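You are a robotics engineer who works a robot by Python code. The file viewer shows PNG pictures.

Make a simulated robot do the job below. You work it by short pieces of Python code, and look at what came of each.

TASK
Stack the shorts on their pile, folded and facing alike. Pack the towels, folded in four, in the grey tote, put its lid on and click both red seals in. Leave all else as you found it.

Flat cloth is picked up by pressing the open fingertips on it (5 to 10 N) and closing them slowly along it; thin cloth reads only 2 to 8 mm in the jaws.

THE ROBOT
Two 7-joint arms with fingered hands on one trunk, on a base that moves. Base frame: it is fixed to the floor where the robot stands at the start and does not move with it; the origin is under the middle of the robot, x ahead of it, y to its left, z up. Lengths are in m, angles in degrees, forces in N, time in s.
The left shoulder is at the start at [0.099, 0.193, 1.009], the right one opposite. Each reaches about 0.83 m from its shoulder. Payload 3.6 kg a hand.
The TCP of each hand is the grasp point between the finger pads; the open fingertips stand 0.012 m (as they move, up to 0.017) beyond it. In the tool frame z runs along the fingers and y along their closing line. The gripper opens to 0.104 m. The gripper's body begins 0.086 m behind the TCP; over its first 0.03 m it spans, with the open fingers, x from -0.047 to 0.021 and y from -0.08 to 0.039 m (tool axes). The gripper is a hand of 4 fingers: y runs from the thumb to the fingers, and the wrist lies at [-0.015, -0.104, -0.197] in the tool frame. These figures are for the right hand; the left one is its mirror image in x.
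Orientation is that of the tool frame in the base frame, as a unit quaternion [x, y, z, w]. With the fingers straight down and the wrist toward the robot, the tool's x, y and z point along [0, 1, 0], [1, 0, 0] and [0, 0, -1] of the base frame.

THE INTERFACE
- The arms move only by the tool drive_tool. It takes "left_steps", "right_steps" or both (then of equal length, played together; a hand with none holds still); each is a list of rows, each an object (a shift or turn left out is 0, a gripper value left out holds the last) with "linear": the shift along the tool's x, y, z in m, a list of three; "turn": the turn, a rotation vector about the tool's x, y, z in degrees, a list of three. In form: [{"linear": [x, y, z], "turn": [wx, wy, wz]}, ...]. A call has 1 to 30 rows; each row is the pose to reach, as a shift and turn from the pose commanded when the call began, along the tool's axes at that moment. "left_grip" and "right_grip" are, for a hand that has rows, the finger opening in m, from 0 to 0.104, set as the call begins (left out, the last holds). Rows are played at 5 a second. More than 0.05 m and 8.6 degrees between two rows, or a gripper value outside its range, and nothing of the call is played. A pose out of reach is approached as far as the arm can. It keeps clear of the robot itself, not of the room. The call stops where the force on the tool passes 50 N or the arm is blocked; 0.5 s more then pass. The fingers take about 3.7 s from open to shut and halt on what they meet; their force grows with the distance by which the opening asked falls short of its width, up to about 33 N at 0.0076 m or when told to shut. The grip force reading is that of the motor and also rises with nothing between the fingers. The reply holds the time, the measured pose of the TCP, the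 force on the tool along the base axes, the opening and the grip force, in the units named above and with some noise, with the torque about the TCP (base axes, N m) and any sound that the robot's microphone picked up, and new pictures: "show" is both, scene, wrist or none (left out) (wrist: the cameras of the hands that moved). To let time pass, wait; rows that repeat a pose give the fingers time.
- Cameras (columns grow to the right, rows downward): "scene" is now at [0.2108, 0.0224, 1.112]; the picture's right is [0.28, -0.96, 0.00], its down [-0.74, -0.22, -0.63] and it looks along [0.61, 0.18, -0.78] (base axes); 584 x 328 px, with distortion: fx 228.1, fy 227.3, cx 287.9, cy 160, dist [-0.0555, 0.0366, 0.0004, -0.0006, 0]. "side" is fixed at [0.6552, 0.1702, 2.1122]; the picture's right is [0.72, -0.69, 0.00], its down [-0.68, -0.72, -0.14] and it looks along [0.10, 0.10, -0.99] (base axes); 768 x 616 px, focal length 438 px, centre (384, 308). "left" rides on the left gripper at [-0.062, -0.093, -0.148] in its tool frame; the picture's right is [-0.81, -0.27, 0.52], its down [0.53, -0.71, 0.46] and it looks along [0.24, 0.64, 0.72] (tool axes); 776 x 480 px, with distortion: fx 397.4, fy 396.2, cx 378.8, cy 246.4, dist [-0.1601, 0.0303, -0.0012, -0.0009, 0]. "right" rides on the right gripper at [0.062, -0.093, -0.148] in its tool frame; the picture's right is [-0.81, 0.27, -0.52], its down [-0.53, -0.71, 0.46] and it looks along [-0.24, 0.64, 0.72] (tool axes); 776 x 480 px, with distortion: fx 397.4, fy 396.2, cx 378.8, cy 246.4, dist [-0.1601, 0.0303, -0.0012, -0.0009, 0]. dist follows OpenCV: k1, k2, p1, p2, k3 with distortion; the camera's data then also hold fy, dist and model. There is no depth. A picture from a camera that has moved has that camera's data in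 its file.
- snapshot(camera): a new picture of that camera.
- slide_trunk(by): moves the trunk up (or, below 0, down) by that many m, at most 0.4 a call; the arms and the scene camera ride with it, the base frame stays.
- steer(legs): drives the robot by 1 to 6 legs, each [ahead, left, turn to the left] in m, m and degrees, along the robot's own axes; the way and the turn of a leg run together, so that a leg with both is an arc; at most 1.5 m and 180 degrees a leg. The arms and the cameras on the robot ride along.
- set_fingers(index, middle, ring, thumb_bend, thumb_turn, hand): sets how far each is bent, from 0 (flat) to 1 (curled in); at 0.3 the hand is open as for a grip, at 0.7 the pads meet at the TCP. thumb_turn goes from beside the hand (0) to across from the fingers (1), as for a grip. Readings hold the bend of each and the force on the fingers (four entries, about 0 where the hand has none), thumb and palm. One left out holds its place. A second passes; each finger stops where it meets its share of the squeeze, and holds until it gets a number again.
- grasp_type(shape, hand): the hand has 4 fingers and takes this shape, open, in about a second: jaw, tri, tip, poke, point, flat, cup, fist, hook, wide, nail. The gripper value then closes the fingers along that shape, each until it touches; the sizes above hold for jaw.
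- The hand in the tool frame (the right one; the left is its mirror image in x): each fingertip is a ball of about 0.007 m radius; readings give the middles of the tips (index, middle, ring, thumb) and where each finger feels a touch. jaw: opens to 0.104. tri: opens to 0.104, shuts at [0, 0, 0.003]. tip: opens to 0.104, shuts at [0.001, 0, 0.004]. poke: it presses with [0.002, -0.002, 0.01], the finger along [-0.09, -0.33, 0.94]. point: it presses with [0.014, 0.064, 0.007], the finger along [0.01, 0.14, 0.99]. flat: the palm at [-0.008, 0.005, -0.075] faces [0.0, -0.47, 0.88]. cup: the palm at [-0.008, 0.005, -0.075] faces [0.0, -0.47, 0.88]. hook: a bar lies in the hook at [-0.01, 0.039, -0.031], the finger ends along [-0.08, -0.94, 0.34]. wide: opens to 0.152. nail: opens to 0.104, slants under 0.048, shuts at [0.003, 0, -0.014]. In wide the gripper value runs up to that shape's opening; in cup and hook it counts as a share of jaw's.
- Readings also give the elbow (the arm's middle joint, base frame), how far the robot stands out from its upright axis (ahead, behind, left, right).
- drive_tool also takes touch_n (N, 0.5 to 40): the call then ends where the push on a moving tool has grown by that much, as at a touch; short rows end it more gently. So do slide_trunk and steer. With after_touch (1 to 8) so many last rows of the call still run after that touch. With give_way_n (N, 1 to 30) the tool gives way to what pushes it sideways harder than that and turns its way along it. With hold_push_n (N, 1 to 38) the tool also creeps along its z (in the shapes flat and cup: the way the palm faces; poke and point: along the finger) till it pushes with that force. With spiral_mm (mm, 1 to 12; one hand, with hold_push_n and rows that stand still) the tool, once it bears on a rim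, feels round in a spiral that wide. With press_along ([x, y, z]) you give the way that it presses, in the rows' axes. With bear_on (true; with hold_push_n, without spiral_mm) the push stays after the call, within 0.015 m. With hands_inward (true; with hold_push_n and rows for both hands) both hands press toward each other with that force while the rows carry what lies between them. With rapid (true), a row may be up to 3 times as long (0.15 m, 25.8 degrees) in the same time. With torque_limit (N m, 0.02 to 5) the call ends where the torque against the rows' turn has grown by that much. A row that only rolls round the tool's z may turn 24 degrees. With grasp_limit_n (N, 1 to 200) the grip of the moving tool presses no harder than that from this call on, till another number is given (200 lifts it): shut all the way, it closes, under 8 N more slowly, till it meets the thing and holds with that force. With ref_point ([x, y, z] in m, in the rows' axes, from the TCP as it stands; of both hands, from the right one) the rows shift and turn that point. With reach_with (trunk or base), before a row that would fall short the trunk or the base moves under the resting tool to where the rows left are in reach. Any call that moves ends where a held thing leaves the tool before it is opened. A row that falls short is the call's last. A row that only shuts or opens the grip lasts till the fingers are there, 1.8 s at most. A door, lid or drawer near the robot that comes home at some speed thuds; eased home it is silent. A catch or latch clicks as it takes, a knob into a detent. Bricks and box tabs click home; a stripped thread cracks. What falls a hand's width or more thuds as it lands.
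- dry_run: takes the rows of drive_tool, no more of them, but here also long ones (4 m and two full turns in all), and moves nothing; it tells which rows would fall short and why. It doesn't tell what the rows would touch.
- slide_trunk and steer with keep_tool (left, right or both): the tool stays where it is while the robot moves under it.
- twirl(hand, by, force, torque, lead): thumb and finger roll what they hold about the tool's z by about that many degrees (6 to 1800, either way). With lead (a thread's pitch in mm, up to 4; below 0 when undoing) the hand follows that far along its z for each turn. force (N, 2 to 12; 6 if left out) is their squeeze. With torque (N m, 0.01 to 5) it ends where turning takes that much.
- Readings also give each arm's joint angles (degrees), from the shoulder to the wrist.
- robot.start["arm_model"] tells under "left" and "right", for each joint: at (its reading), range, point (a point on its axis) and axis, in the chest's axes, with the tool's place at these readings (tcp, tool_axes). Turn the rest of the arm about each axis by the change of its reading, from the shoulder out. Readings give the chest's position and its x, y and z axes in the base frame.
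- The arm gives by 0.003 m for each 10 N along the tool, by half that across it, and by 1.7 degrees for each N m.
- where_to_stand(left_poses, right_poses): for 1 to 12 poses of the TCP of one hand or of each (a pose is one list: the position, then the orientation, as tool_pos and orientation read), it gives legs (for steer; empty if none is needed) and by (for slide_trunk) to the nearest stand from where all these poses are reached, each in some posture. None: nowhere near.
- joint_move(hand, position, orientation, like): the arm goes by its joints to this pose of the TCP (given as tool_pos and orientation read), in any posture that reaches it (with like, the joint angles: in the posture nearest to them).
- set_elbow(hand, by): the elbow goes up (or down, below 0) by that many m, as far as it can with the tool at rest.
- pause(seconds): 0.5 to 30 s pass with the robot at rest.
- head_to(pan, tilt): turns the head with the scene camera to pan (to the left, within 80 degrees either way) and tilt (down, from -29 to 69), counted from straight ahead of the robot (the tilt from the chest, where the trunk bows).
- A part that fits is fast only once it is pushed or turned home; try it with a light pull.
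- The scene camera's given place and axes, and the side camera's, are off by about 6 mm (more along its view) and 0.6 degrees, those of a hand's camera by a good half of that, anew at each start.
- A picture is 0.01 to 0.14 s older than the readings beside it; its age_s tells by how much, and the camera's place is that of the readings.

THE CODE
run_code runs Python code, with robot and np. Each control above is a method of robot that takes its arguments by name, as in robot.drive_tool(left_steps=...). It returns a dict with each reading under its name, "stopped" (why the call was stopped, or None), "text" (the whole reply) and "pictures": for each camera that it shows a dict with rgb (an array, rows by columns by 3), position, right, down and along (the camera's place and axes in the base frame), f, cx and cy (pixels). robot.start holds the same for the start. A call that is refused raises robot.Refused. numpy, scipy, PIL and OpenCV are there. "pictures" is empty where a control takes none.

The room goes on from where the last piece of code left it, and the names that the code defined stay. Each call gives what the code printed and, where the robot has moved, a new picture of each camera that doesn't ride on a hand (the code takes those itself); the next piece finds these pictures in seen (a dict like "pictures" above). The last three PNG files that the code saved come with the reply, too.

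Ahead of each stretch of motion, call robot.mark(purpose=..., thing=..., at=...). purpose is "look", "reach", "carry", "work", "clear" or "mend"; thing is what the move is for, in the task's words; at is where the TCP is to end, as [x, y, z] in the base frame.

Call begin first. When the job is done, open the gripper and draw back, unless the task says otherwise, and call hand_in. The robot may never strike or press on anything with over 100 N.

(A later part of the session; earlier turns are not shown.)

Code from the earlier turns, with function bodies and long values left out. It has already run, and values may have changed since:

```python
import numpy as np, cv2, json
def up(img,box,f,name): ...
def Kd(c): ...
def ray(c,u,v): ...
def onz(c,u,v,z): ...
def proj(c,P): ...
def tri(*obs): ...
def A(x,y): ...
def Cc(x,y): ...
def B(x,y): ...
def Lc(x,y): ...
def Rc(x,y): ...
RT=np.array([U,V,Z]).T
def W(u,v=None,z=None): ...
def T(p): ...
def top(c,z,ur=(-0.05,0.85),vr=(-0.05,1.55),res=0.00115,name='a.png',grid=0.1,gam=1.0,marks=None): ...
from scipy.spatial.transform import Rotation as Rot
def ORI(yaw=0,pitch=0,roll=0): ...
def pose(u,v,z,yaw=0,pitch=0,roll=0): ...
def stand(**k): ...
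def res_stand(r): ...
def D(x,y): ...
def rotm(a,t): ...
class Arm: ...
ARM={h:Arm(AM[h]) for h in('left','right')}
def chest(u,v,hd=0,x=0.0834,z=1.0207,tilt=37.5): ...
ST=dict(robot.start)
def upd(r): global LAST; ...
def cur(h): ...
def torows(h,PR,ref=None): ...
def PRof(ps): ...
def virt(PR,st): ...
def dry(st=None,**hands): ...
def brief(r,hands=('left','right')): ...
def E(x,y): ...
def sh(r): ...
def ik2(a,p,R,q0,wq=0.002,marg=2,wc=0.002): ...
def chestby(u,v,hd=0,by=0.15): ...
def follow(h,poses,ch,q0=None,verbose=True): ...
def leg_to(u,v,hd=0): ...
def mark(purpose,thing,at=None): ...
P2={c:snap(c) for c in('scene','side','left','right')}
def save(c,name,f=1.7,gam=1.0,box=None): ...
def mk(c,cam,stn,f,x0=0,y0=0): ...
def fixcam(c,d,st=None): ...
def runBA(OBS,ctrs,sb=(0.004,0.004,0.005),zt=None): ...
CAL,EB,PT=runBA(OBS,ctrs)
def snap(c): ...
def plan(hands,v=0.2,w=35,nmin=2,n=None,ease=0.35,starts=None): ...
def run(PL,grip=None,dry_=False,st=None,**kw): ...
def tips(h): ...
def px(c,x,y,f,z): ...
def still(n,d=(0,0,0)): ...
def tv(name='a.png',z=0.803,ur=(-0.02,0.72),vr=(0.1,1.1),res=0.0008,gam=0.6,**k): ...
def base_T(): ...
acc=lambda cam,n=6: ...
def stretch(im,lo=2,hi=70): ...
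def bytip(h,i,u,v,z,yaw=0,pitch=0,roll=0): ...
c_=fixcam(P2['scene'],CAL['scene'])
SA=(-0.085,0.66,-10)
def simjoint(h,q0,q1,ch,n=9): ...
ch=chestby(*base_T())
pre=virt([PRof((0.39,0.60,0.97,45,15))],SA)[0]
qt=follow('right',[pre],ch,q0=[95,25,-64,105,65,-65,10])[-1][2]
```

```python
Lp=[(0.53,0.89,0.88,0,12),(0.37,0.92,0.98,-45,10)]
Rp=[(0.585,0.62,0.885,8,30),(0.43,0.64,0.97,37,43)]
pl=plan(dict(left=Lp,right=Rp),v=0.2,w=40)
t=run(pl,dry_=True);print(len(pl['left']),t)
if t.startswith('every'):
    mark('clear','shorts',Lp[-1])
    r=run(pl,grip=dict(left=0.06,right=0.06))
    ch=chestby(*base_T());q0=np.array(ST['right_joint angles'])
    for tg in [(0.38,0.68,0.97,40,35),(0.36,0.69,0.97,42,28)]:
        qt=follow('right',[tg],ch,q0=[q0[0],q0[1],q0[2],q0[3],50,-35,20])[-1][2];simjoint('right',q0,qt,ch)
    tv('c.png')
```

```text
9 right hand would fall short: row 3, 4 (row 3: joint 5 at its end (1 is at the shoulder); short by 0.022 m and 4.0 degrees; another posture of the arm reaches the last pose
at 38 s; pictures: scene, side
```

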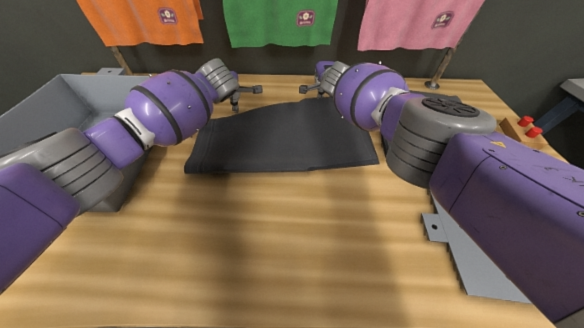

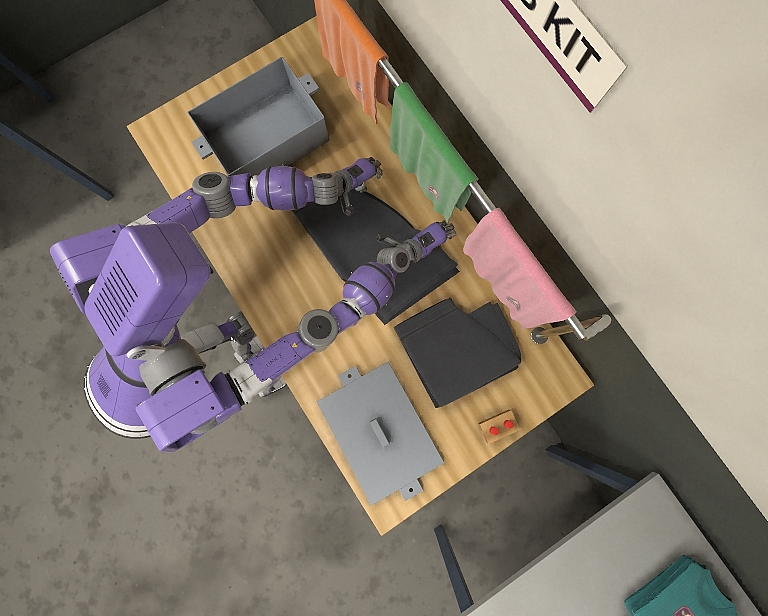

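```python
for Rp in ([(0.585,0.62,0.885,14,27),(0.44,0.64,0.97,40,38)],[(0.585,0.62,0.885,14,22),(0.44,0.64,0.97,38,32)],[(0.585,0.62,0.885,10,20),(0.44,0.64,0.97,32,28)]):
    pl=plan(dict(left=Lp,right=Rp),v=0.2,w=40)
    t=run(pl,dry_=True);print(len(pl['left']),t)
    if t.startswith('every'): break
if t.startswith('every'):
    mark('clear','shorts',Lp[-1])
    r=run(pl,grip=dict(left=0.06,right=0.06))
    ch=chestby(*base_T());q0=np.array(ST['right_joint angles'])
    for tg in [(0.38,0.68,0.97,40,35),(0.36,0.69,0.97,42,28)]:
        qt=follow('right',[tg],ch,q0=[q0[0],q0[1],q0[2],q0[3],50,-35,20])[-1][2];simjoint('right',q0,qt,ch)
    tv('c.png')
```

```text
9 every row is in reach
t 40.1 stopped: None
left T [0.3696 0.9206 0.9792] F [ 0.  -0.2  0.1] w 0.0594 gf 0.0 q [96, 61, -59, 104, 87, -56, -7] ff [0.0, 0.0, 0.1, 0.0, 0.1, 0.0]
right T [0.44   0.6402 0.9701] F [ 0.5  0.5 -0.2] w 0.0589 gf 0.0 q [104, 54, -85, 102, -145, 13, -134] ff [0.1, 0.0, 0.1, 0.0, 0.0, 0.1]
    left joints allow a turn about the tool's z of: [160.0, -170.0] | right joints allow a turn about the tool's z of: [40.0, -80.0]
r [0.38, 0.68, 0.97, 40.0, 35.0] err 0.000 0.0 [88, 52, -68, 117, 33, -31, 42] elbow [0.07 0.31 1.05] sw 0.366
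  0.00 [0.44  0.641 0.972] cam [0.27 0.58 1.03] elbow [0.08 0.3  1.1 ]
  0.12 [0.403 0.688 1.006] cam [0.27 0.59 1.09] elbow [0.08 0.3  1.09]
  0.25 [0.388 0.708 1.06 ] cam [0.3  0.56 1.14] elbow [0.08 0.3  1.09]
  0.38 [0.398 0.699 1.105] cam [0.33 0.53 1.13] elbow [0.08 0.3  1.08]
  0.50 [0.423 0.674 1.12 ] cam [0.35 0.5  1.09] elbow [0.08 0.3  1.08]
  0.62 [0.444 0.65  1.099] cam [0.34 0.51 1.03] elbow [0.08 0.3  1.07]
  0.75 [0.447 0.641 1.054] cam [0.3  0.55 0.99] elbow [0.07 0.31 1.06]
  0.88 [0.425 0.653 1.004] cam [0.25 0.59 1.  ] elbow [0.07 0.31 1.06]
  1.00 [0.38 0.68 0.97] cam [0.22 0.62 1.04] elbow [0.07 0.31 1.05]
r [0.36, 0.69, 0.97, 42.0, 28.0] err 0.000 0.0 [97, 52, -75, 119, 42, -37, 40] elbow [0.08 0.31 1.08] sw 0.357
  0.00 [0.44  0.641 0.972] cam [0.27 0.58 1.03] elbow [0.08 0.3  1.1 ]
  0.12 [0.401 0.692 1.012] cam [0.27 0.59 1.1 ] elbow [0.08 0.3  1.1 ]
  0.25 [0.385 0.712 1.072] cam [0.3  0.57 1.14] elbow [0.08 0.3  1.09]
  0.38 [0.396 0.703 1.122] cam [0.33 0.53 1.14] elbow [0.08 0.3  1.09]
  0.50 [0.423 0.677 1.137] cam [0.35 0.51 1.1 ] elbow [0.08 0.3  1.09]
  0.62 [0.445 0.654 1.114] cam [0.34 0.52 1.04] elbow [0.08 0.31 1.09]
  0.75 [0.446 0.647 1.063] cam [0.29 0.56 1.01] elbow [0.08 0.31 1.08]
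  0.88 [0.416 0.662 1.008] cam [0.24 0.6  1.01] elbow [0.08 0.31 1.08]
  1.00 [0.36 0.69 0.97] cam [0.21 0.63 1.06] elbow [0.08 0.31 1.08]
at 40 s; pictures: scene, side, c.png
```

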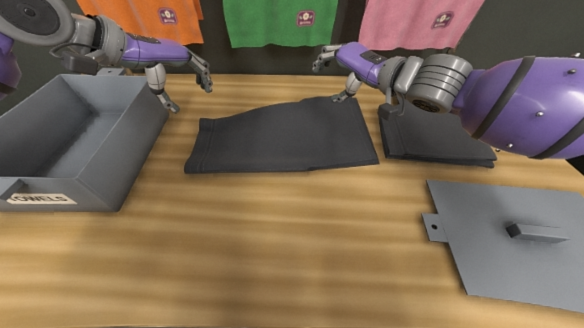

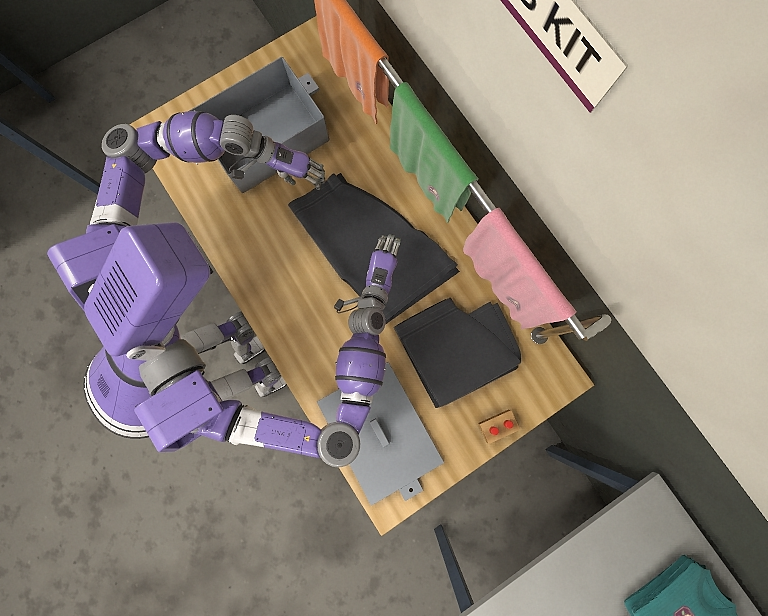

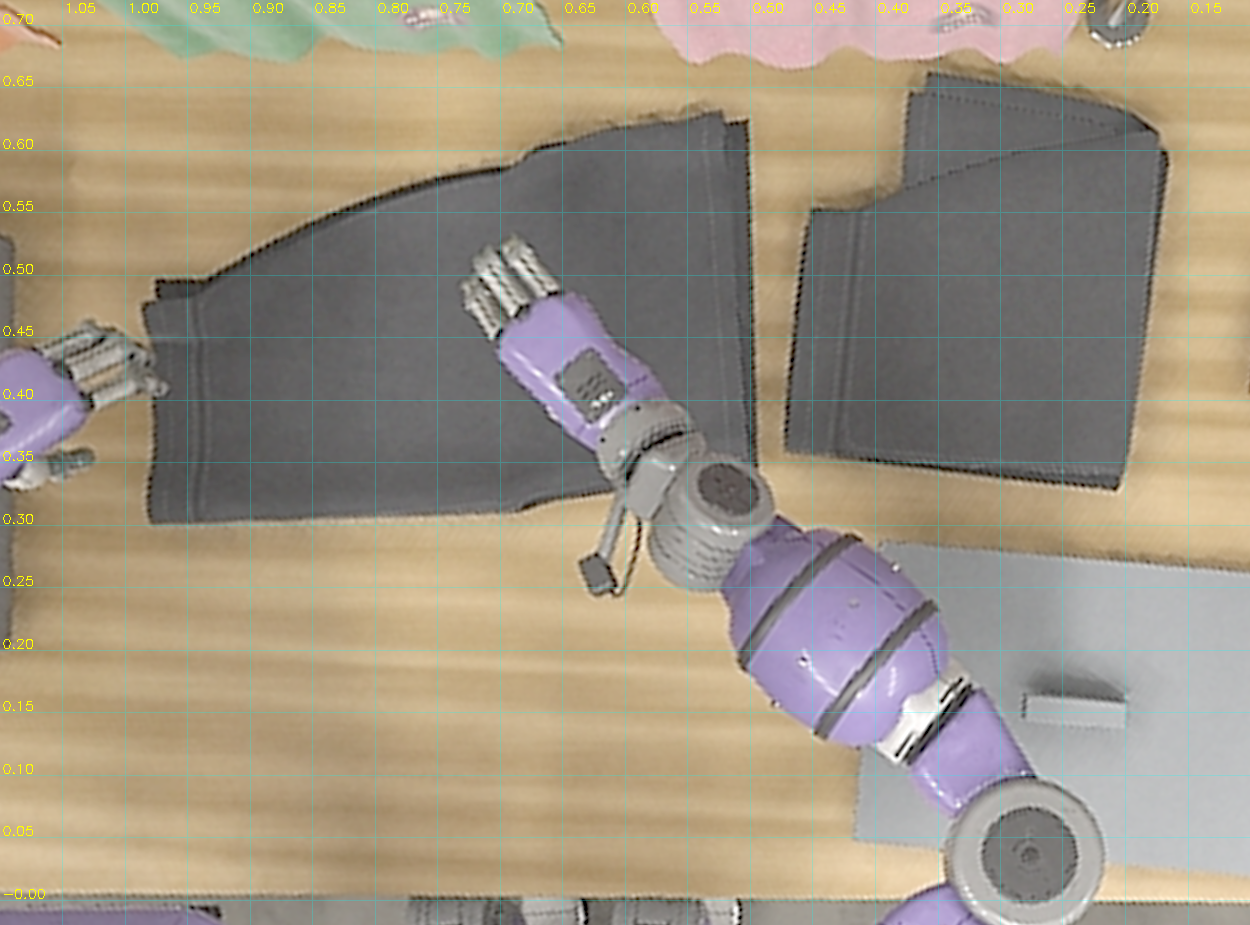

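```python
mark('reach','shorts',(0.355,0.706,0.815))
ps=pose(0.36,0.69,0.97,42,28)
r=upd(robot.joint_move(hand='right',position=[float(x) for x in ps[:3]],orientation=[float(x) for x in ps[3:]],like=[97,52,-75,119,42,-37,40]));brief(r,['right'])
if ST['right_joint angles'][5]<0 and not r['stopped']:
    r=upd(robot.steer(legs=[leg_to(*SA)]));brief(r);print(base_T())
```

```text
t 44.5 stopped: None
right T [0.3602 0.6901 0.9705] F [ 0.3  0.4 -0.4] w 0.0589 gf 0.1 q [96, 52, -72, 119, 43, -38, 38] ff [0.0, 0.1, 0.0, 0.0, 0.0, 0.1]
t 46.3 stopped: None
left T [0.5011 0.7499 0.9794] F [-0.3  0.   0. ] w 0.0596 gf 0.1 q [96, 61, -59, 104, 87, -56, -8] ff [0.0, 0.0, 0.0, 0.0, 0.0, 0.0]
right T [0.4508 0.5253 0.9706] F [0.4 0.1 0. ] w 0.0589 gf 0.0 q [96, 52, -72, 119, 42, -38, 38] ff [0.1, 0.0, 0.0, 0.0, 0.1, 0.0]
[ -0.08674557   0.6605507  -10.14562786]
at 46 s; pictures: scene, side
```

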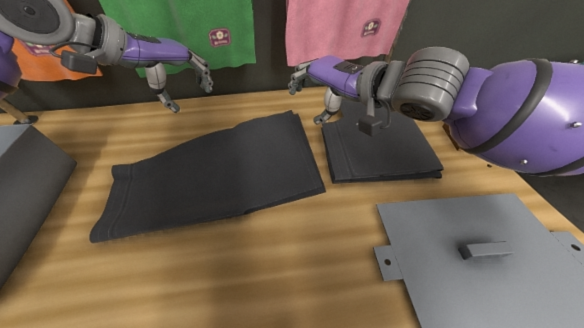

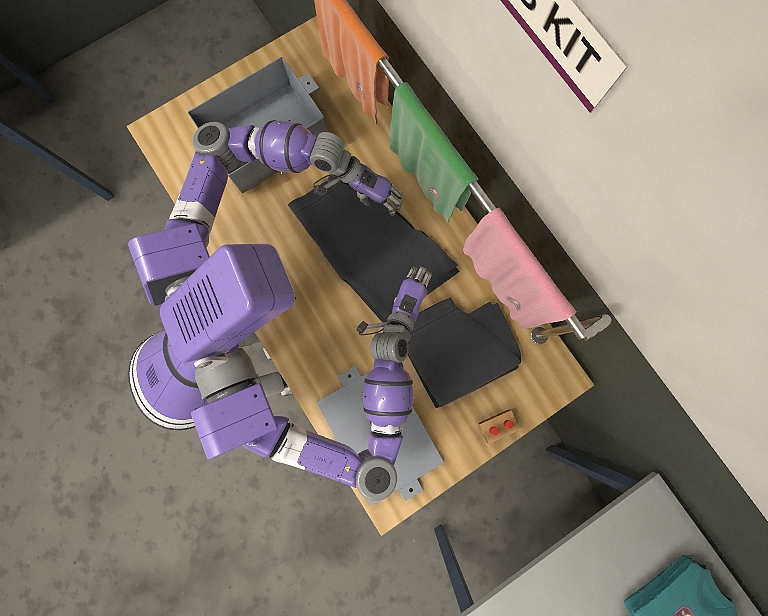

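```python
Lp=[(0.526,0.716,0.88,-84,2),(0.53,0.712,0.821,-88,0)]
Rp=[(0.358,0.69,0.88,82,3),(0.352,0.706,0.821,90,0)]
pl=plan(dict(left=Lp,right=Rp),v=0.16,w=32)
t=run(pl,dry_=True);print(len(pl['left']),t)
def press(hands,n=6,f=7,**k):
    r=upd(robot.drive_tool(**{h+'_steps':still(n) for h in hands},hold_push_n=f,**k));brief(r,hands);return r
if t.startswith('every'):
    mark('reach','shorts',Lp[-1])
    r=run(pl)
    mark('work','shorts',(0.53,0.712,0.815))
    press(['left','right'],6);print(tips('left'),tips('right'))
    P3={c:snap(c) for c in('left','right')}
    save(P3['left'],'a.png',1.3,0.7);save(P3['right'],'b.png',1.3,0.7)
```

```text
13 every row is in reach
t 49.5 stopped: None
left T [0.5304 0.7116 0.8211] F [0.1 0.2 0.2] w 0.0596 gf 0.2 q [92, 36, -64, 64, 98, -68, -61] ff [0.0, 0.1, 0.1, 0.1, 0.1, 0.0]
right T [0.3526 0.7053 0.8208] F [ 0.6  0.2 -0.3] w 0.0589 gf 0.1 q [102, 16, -92, 92, 91, -50, -30] ff [0.1, 0.0, 0.1, 0.0, 0.0, 0.0]
    left joints allow a turn about the tool's z of: [30.0, -200.0] | right joints allow a turn about the tool's z of: [190.0, -110.0]
t 51.2 stopped: None
left T [0.5305 0.7109 0.8153] F [-0.1  1.1  8.1] w 0.0619 gf 0.0 q [91, 36, -64, 64, 99, -67, -62] ff [0.1, 0.0, 0.1, 0.0, 0.0, 0.0]
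right T [0.3523 0.7061 0.8154] F [1.1 0.8 7.7] w 0.0549 gf 7.3 q [102, 16, -92, 92, 90, -50, -30] ff [0.0, 0.0, 0.0, 0.0, 0.1, 0.0]
    left joints allow a turn about the tool's z of: [30.0, -140.0] | right joints allow a turn about the tool's z of: [190.0, -100.0]
[[0.5253 0.6743 0.8112]
 [0.5429 0.6754 0.8117]
 [0.5589 0.6742 0.8158]
 [0.5291 0.7493 0.8106]] [[0.3462 0.7406 0.8111]
 [0.363  0.7413 0.8116]
 [0.3808 0.7376 0.8155]
 [0.3526 0.6713 0.8123]]
at 51 s; pictures: scene, side, a.png, b.png
```

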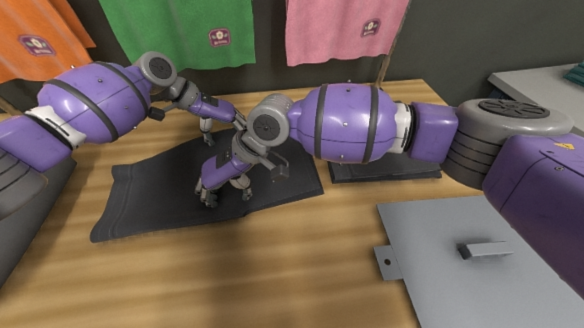

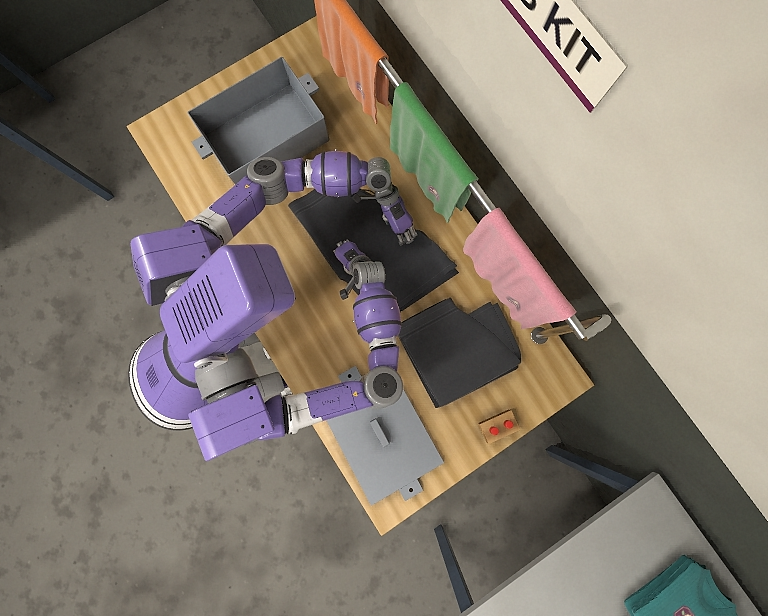

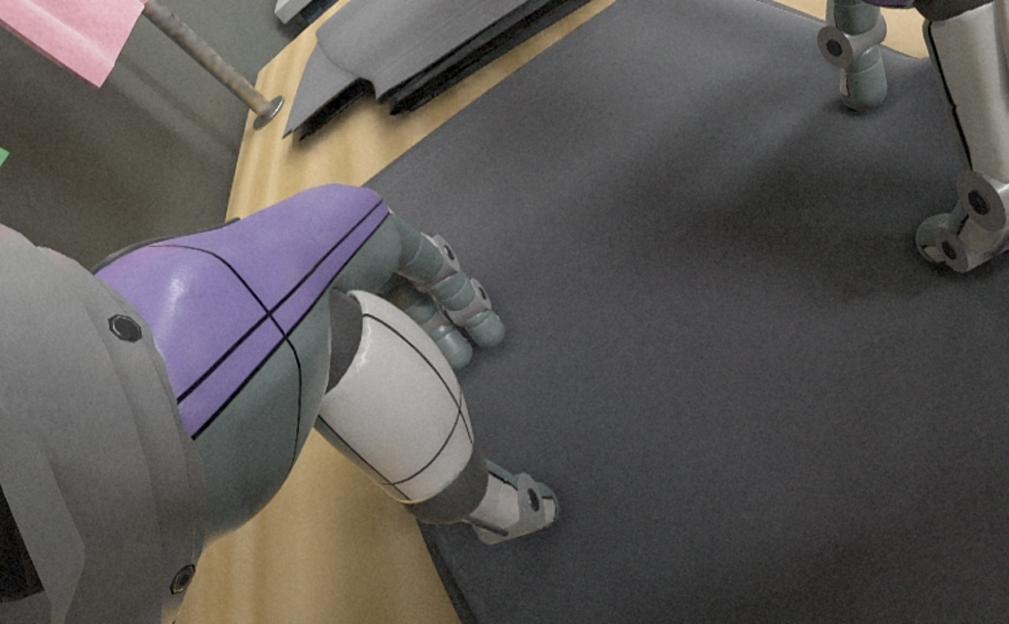

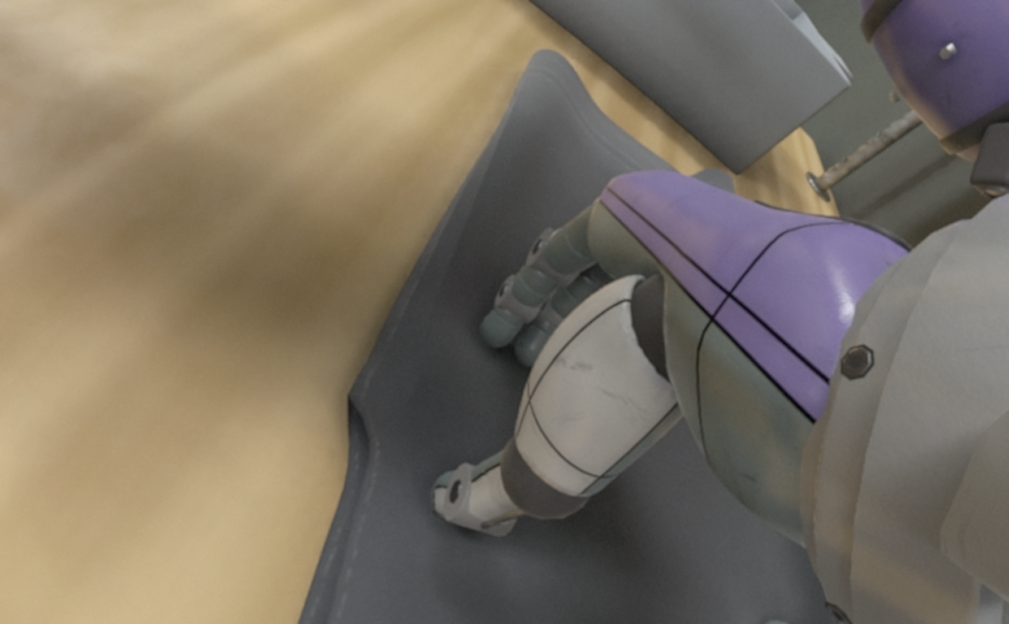

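```python
press(['left','right'],10,7,left_grip=0,right_grip=0);print(tips('left'),tips('right'))
P3={c:snap(c) for c in('left','right')}
save(P3['left'],'a.png',1.3,0.7);save(P3['right'],'b.png',1.3,0.7);tv('c.png');
```

```text
t 55.1 stopped: None
left T [0.5301 0.7099 0.8161] F [-1.4 -0.3  8.2] w 0.0047 gf 32.8 q [92, 36, -64, 64, 99, -68, -62] ff [0.1, 0.1, 0.0, 0.1, 0.1, 0.1]
right T [0.3538 0.7068 0.8159] F [4.3 1.1 7.3] w 0.0083 gf 33.3 q [102, 16, -92, 91, 90, -50, -31] ff [0.0, 0.0, 0.0, 0.0, 0.0, 0.1]
    left joints allow a turn about the tool's z of: [30.0, -150.0] | right joints allow a turn about the tool's z of: [190.0, -100.0]
[[0.5243 0.697  0.811 ]
 [0.5408 0.7011 0.8115]
 [0.5578 0.7064 0.8149]
 [0.5256 0.7141 0.8165]] [[0.347  0.7193 0.8115]
 [0.3632 0.718  0.812 ]
 [0.3817 0.7143 0.8153]
 [0.3514 0.7015 0.8161]]
at 56 s; pictures: scene, side, a.png, b.png, c.png
```

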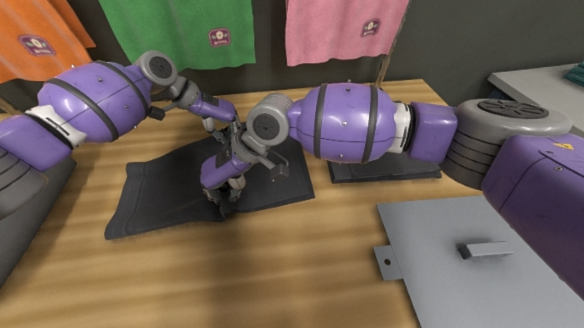

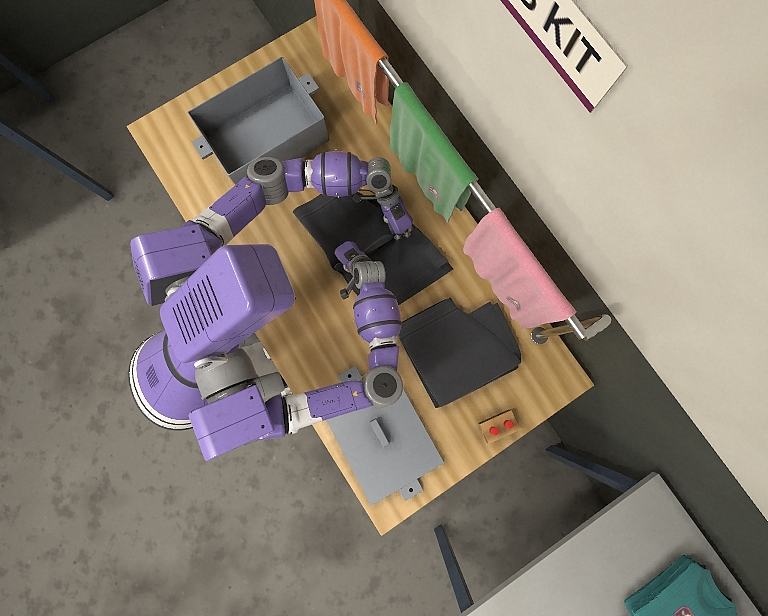

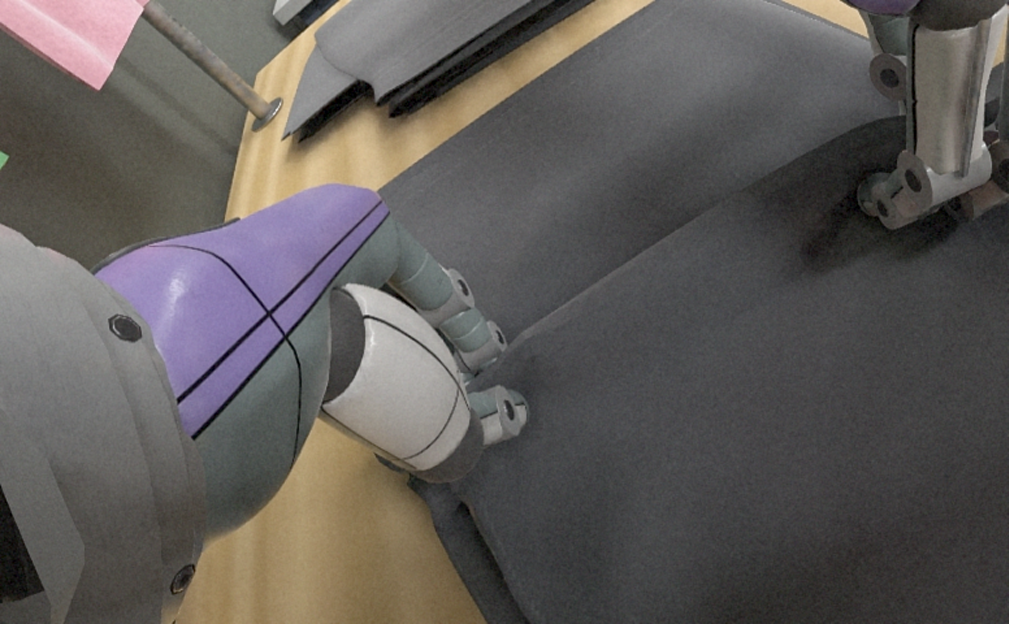

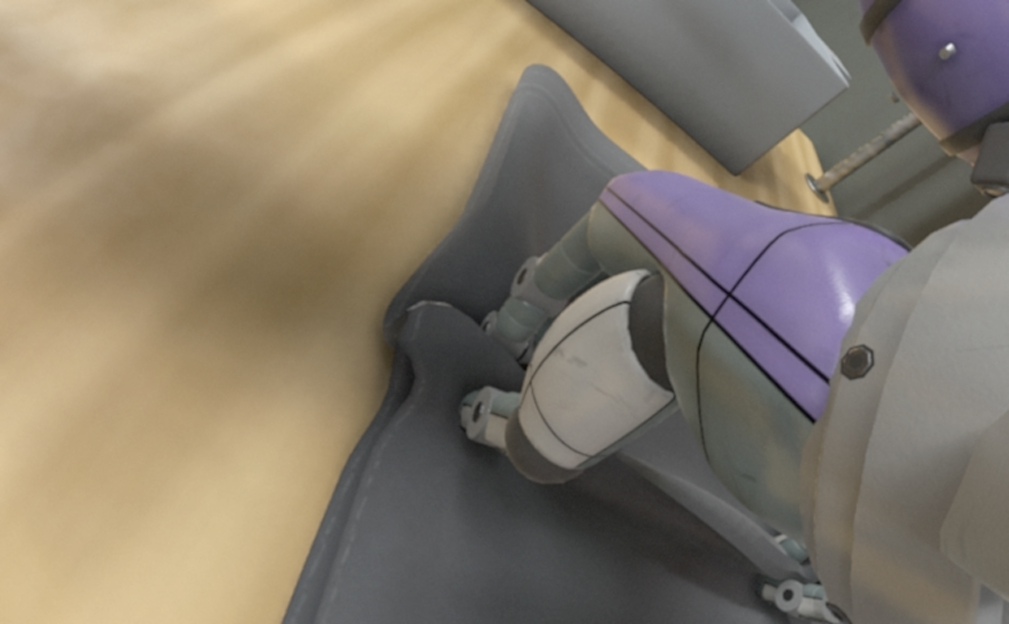

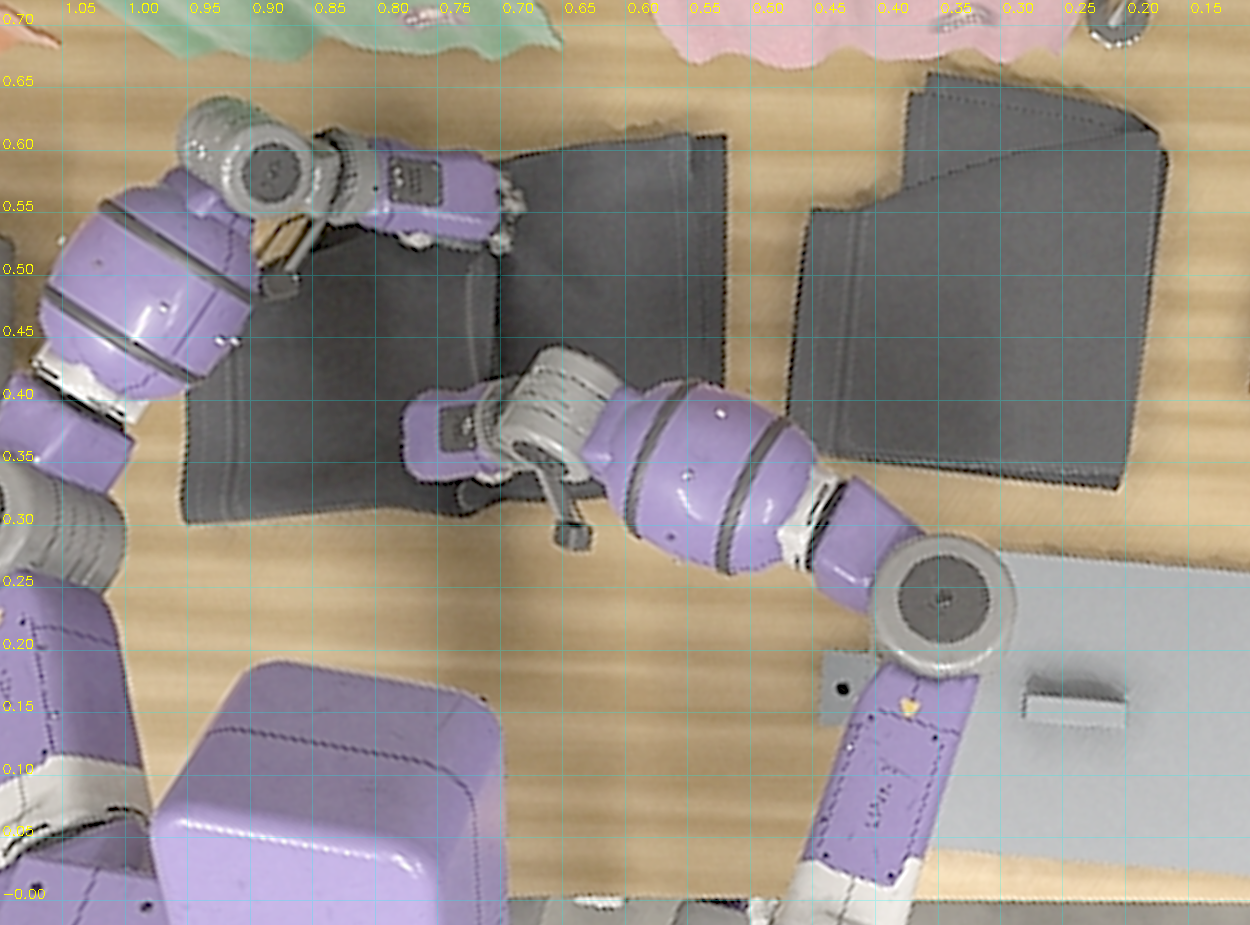

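```python
Lp=[(0.528,0.708,0.88,-88,0),(0.522,0.68,1.07,-90,0,3)]
Rp=[(0.352,0.705,0.88,90,0),(0.346,0.683,1.07,88,0)]
pl=plan(dict(left=Lp,right=Rp),v=0.11,w=32)
t=run(pl,dry_=True);print(len(pl['left']),t)
if t.startswith('every'):
    mark('carry','shorts',Lp[-1])
    r=run(pl)
    P3={c:snap(c) for c in('left','right','scene')}
    save(P3['left'],'a.png',1.3,0.7);save(P3['right'],'b.png',1.3,0.7);save(P3['scene'],'c.png',2.2,0.6)
```

```text
14 every row is in reach
t 61.1 stopped: None
left T [0.522  0.6798 1.0655] F [-2.  -0.1 -1.1] w 0.0 gf 33.4 q [116, 35, -60, 71, 101, -87, -43] ff [0.1, 0.1, 0.0, 0.1, 0.0, 0.0]
right T [0.3455 0.6827 1.0654] F [ 2.4  0.5 -1.9] w 0.004 gf 33.3 q [124, 20, -76, 98, 108, -70, -18] ff [0.1, 0.0, 0.0, 0.0, 0.0, 0.0]
    left joints allow a turn about the tool's z of: [50.0, -110.0] | right joints allow a turn about the tool's z of: [200.0, -130.0]
at 61 s; pictures: scene, side, a.png, b.png, c.png
```

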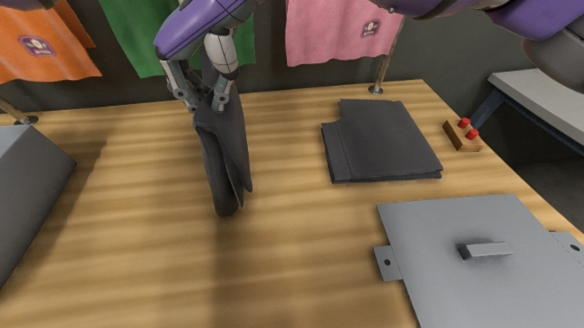

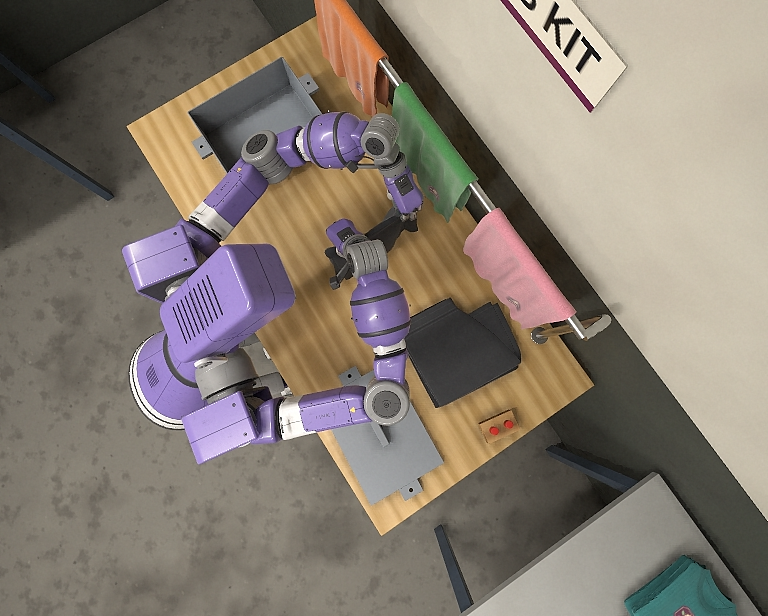

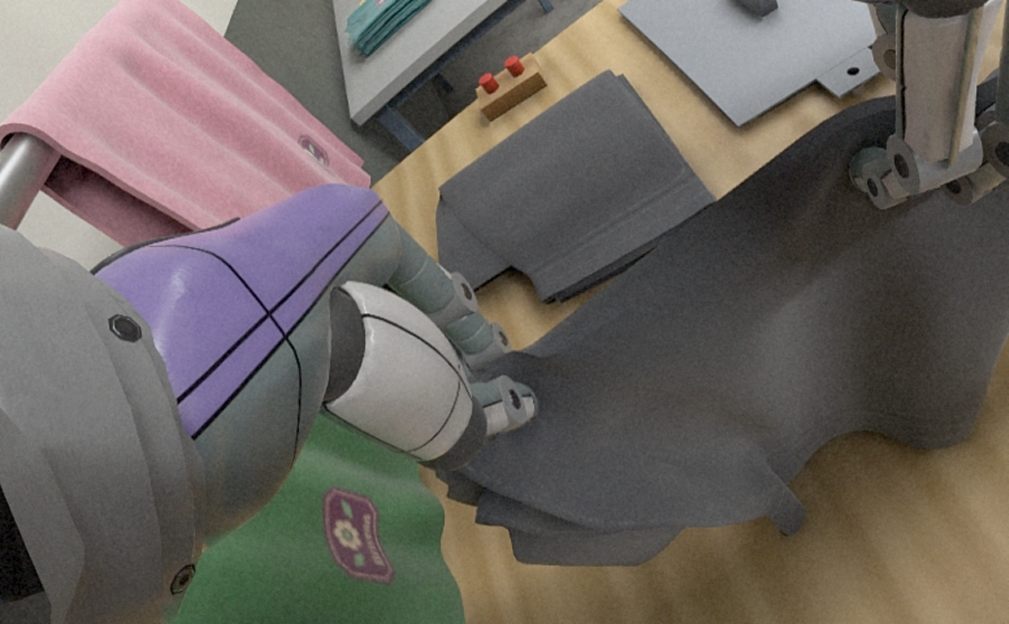

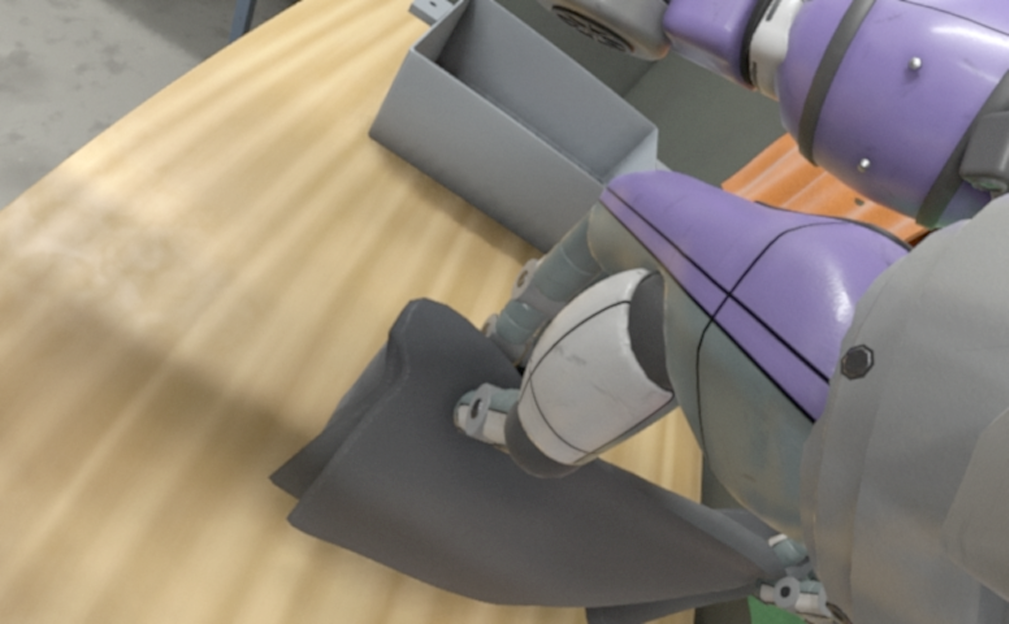

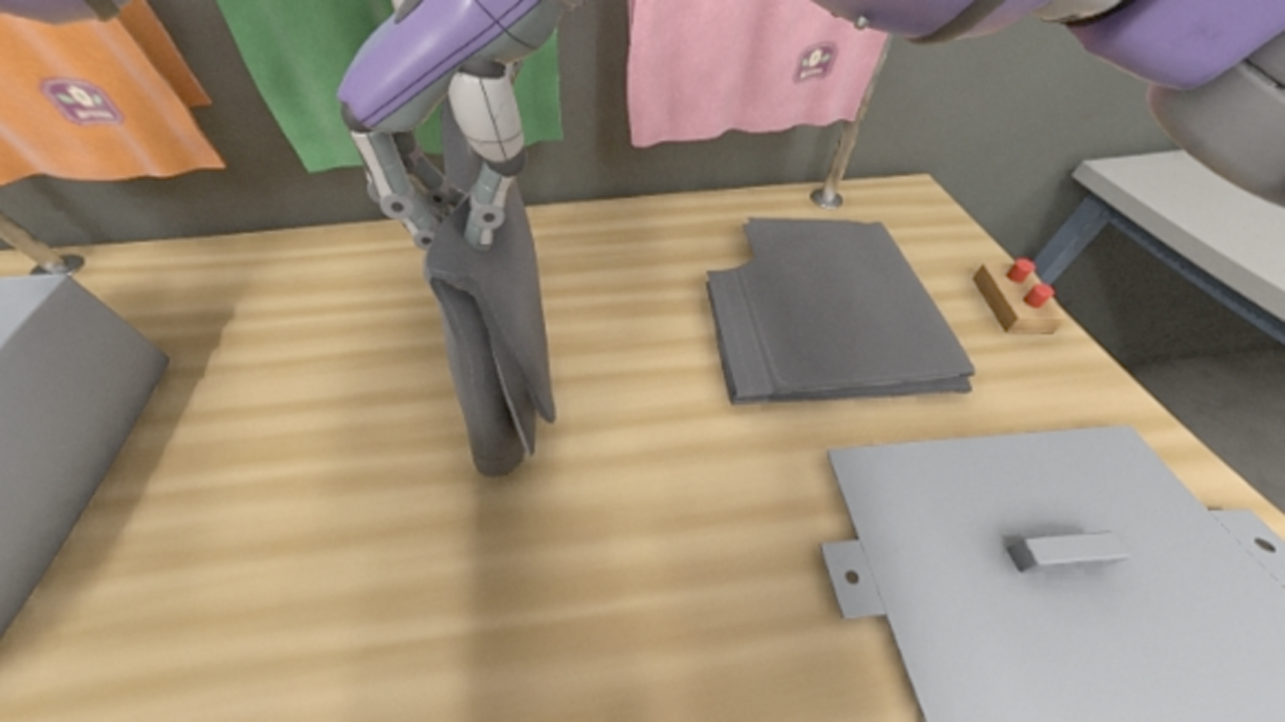

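```python
def ride(PR,st):
    b=base_T();dR=Rot.from_euler('z',st[2]-b[2],degrees=True).as_matrix()
    return [(W(st[0],st[1],0)+dR@(p-W(b[0],b[1],0)),dR@R) for p,R in PR]
# first: lower while moving a little to the right, so the waist end trails to the left
L1=[(0.524,0.655,1.035,-88,0,9),(0.525,0.645,1.003,-87,0,12)]
R1=[(0.349,0.655,1.035,89,0),(0.350,0.645,1.003,90,0)]
for SB in [(-0.065,0.50,-16),(-0.065,0.47,-16),(-0.06,0.44,-12)]:
    print(SB,[T(p).round(3) for p,R in ride([PRof(L1[-1]),PRof(R1[-1])],SB)])
    ch=chestby(*SB)
    follow('left',[(0.553,0.40,1.0,-93,0,14),(0.557,0.29,0.935,-95,0,16),(0.56,0.21,0.85,-96,0,18)],ch)
    follow('right',[(0.378,0.42,1.0,84),(0.382,0.31,0.935,84,12),(0.385,0.229,0.85,84,25)],ch)
```

```text
(-0.065, 0.5, -16) [array([0.542, 0.423, 1.003]), array([0.368, 0.441, 1.003])]
l [0.553, 0.4, 1.0, -93.0, 0.0, 14.0] err 0.000 0.0 [108, 33, -64, 81, 87, -70, -38] elbow [0.36 0.73 1.11] sw 0.495
l [0.557, 0.29, 0.935, -95.0, 0.0, 16.0] err 0.000 0.0 [106, 15, -69, 64, 81, -61, -41] elbow [0.36 0.63 1.09] sw 0.539
l [0.56, 0.21, 0.85, -96.0, 0.0, 18.0] err 0.000 0.0 [102, -5, -71, 34, 82, -50, -56] elbow [0.33 0.53 1.07] sw 0.591
r [0.378, 0.42, 1.0, 84.0] err 0.000 0.0 [116, 28, -77, 100, 107, -69, -30] elbow [0.2  0.1  1.14] sw 0.432
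r [0.382, 0.31, 0.935, 84.0, 12.0] err 0.000 0.0 [99, 44, -70, 94, 116, -68, -58] elbow [0.12 0.04 1.08] sw 0.451
r [0.385, 0.229, 0.85, 84.0, 25.0] err 0.000 0.0 [83, 44, -59, 71, 127, -77, -89] elbow [0.09 0.05 1.02] sw 0.521
(-0.065, 0.47, -16) [array([0.542, 0.393, 1.003]), array([0.368, 0.411, 1.003])]
l [0.553, 0.4, 1.0, -93.0, 0.0, 14.0] err 0.000 0.0 [107, 37, -63, 84, 89, -71, -40] elbow [0.36 0.73 1.11] sw 0.486
l [0.557, 0.29, 0.935, -95.0, 0.0, 16.0] err 0.000 0.0 [105, 21, -69, 70, 81, -61, -41] elbow [0.37 0.63 1.09] sw 0.525
l [0.56, 0.21, 0.85, -96.0, 0.0, 18.0] err 0.000 0.0 [100, 4, -72, 47, 79, -51, -51] elbow [0.34 0.54 1.06] sw 0.574
r [0.378, 0.42, 1.0, 84.0] err 0.000 0.0 [116, 24, -78, 99, 105, -67, -27] elbow [0.21 0.09 1.14] sw 0.435
r [0.382, 0.31, 0.935, 84.0, 12.0] err 0.000 0.0 [100, 41, -71, 97, 114, -65, -54] elbow [0.13 0.02 1.08] sw 0.443
r [0.385, 0.229, 0.85, 84.0, 25.0] err 0.000 0.0 [82, 43, -60, 76, 126, -73, -85] elbow [0.09 0.02 1.02] sw 0.508
(-0.06, 0.44, -12) [array([0.551, 0.405, 1.003]), array([0.376, 0.411, 1.003])]
l [0.553, 0.4, 1.0, -93.0, 0.0, 14.0] err 0.000 0.0 [107, 36, -63, 83, 91, -71, -43] elbow [0.34 0.72 1.11] sw 0.487
l [0.557, 0.29, 0.935, -95.0, 0.0, 16.0] err 0.000 0.0 [105, 20, -69, 71, 83, -62, -43] elbow [0.36 0.63 1.09] sw 0.522
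l [0.56, 0.21, 0.85, -96.0, 0.0, 18.0] err 0.000 0.0 [100, 4, -72, 50, 79, -51, -51] elbow [0.34 0.54 1.06] sw 0.568
r [0.378, 0.42, 1.0, 84.0] err 0.000 0.0 [117, 25, -79, 103, 102, -65, -20] elbow [0.24 0.07 1.15] sw 0.420
r [0.382, 0.31, 0.935, 84.0, 12.0] err 0.000 0.0 [99, 45, -72, 103, 112, -61, -48] elbow [ 0.15 -0.01  1.08] sw 0.419
r [0.385, 0.229, 0.85, 84.0, 25.0] err 0.000 0.0 [79, 49, -60, 86, 126, -66, -82] elbow [ 0.1  -0.02  1.02] sw 0.480
at 61 s; pictures: none, as the robot has not moved
```

```python
SB=(-0.068,0.472,-15.5)
pl=plan(dict(left=L1,right=R1),v=0.08,w=20)
t=run(pl,dry_=True);print(len(pl['left']),t)
if t.startswith('every'):
    mark('carry','shorts',(0.56,0.21,0.85))
    r=run(pl)
    save(snap('scene'),'a.png',2.2,0.6)
    r=upd(robot.steer(legs=[leg_to(*SB)]));brief(r);print(base_T())
    P3={c:snap(c) for c in('left','right','scene')}
    save(P3['left'],'b.png',1.3,0.7);save(P3['scene'],'c.png',2.2,0.6)
```

```text
6 every row is in reach
t 64.7 stopped: None
left T [0.5252 0.6451 1.0026] F [-2.3 -0.2 -0.1] w 0.0 gf 32.5 q [108, 37, -62, 85, 89, -72, -37] ff [0.1, 0.0, 0.0, 0.0, 0.0, 0.0]
right T [0.3499 0.6455 1.003 ] F [ 2.6  0.3 -1.1] w 0.004 gf 33.2 q [117, 26, -78, 102, 106, -67, -27] ff [0.0, 0.1, 0.0, 0.0, 0.0, 0.0]
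    left joints allow a turn about the tool's z of: [80.0, -80.0] | right joints allow a turn about the tool's z of: [200.0, -100.0]
t 67.4 stopped: None
left T [0.5375 0.4052 1.0028] F [-2.2  0.2 -0.4] w 0.0 gf 33.3 q [108, 36, -62, 84, 90, -72, -37] ff [0.0, 0.0, 0.0, 0.0, 0.0, 0.0]
right T [0.3628 0.4213 1.0026] F [ 2.8  0.6 -1.6] w 0.004 gf 32.9 q [117, 26, -78, 102, 106, -67, -27] ff [0.0, 0.1, 0.0, 0.1, 0.0, 0.0]
[ -0.07031911   0.47588012 -15.42984323]
at 67 s; pictures: scene, side, a.png, b.png, c.png
```

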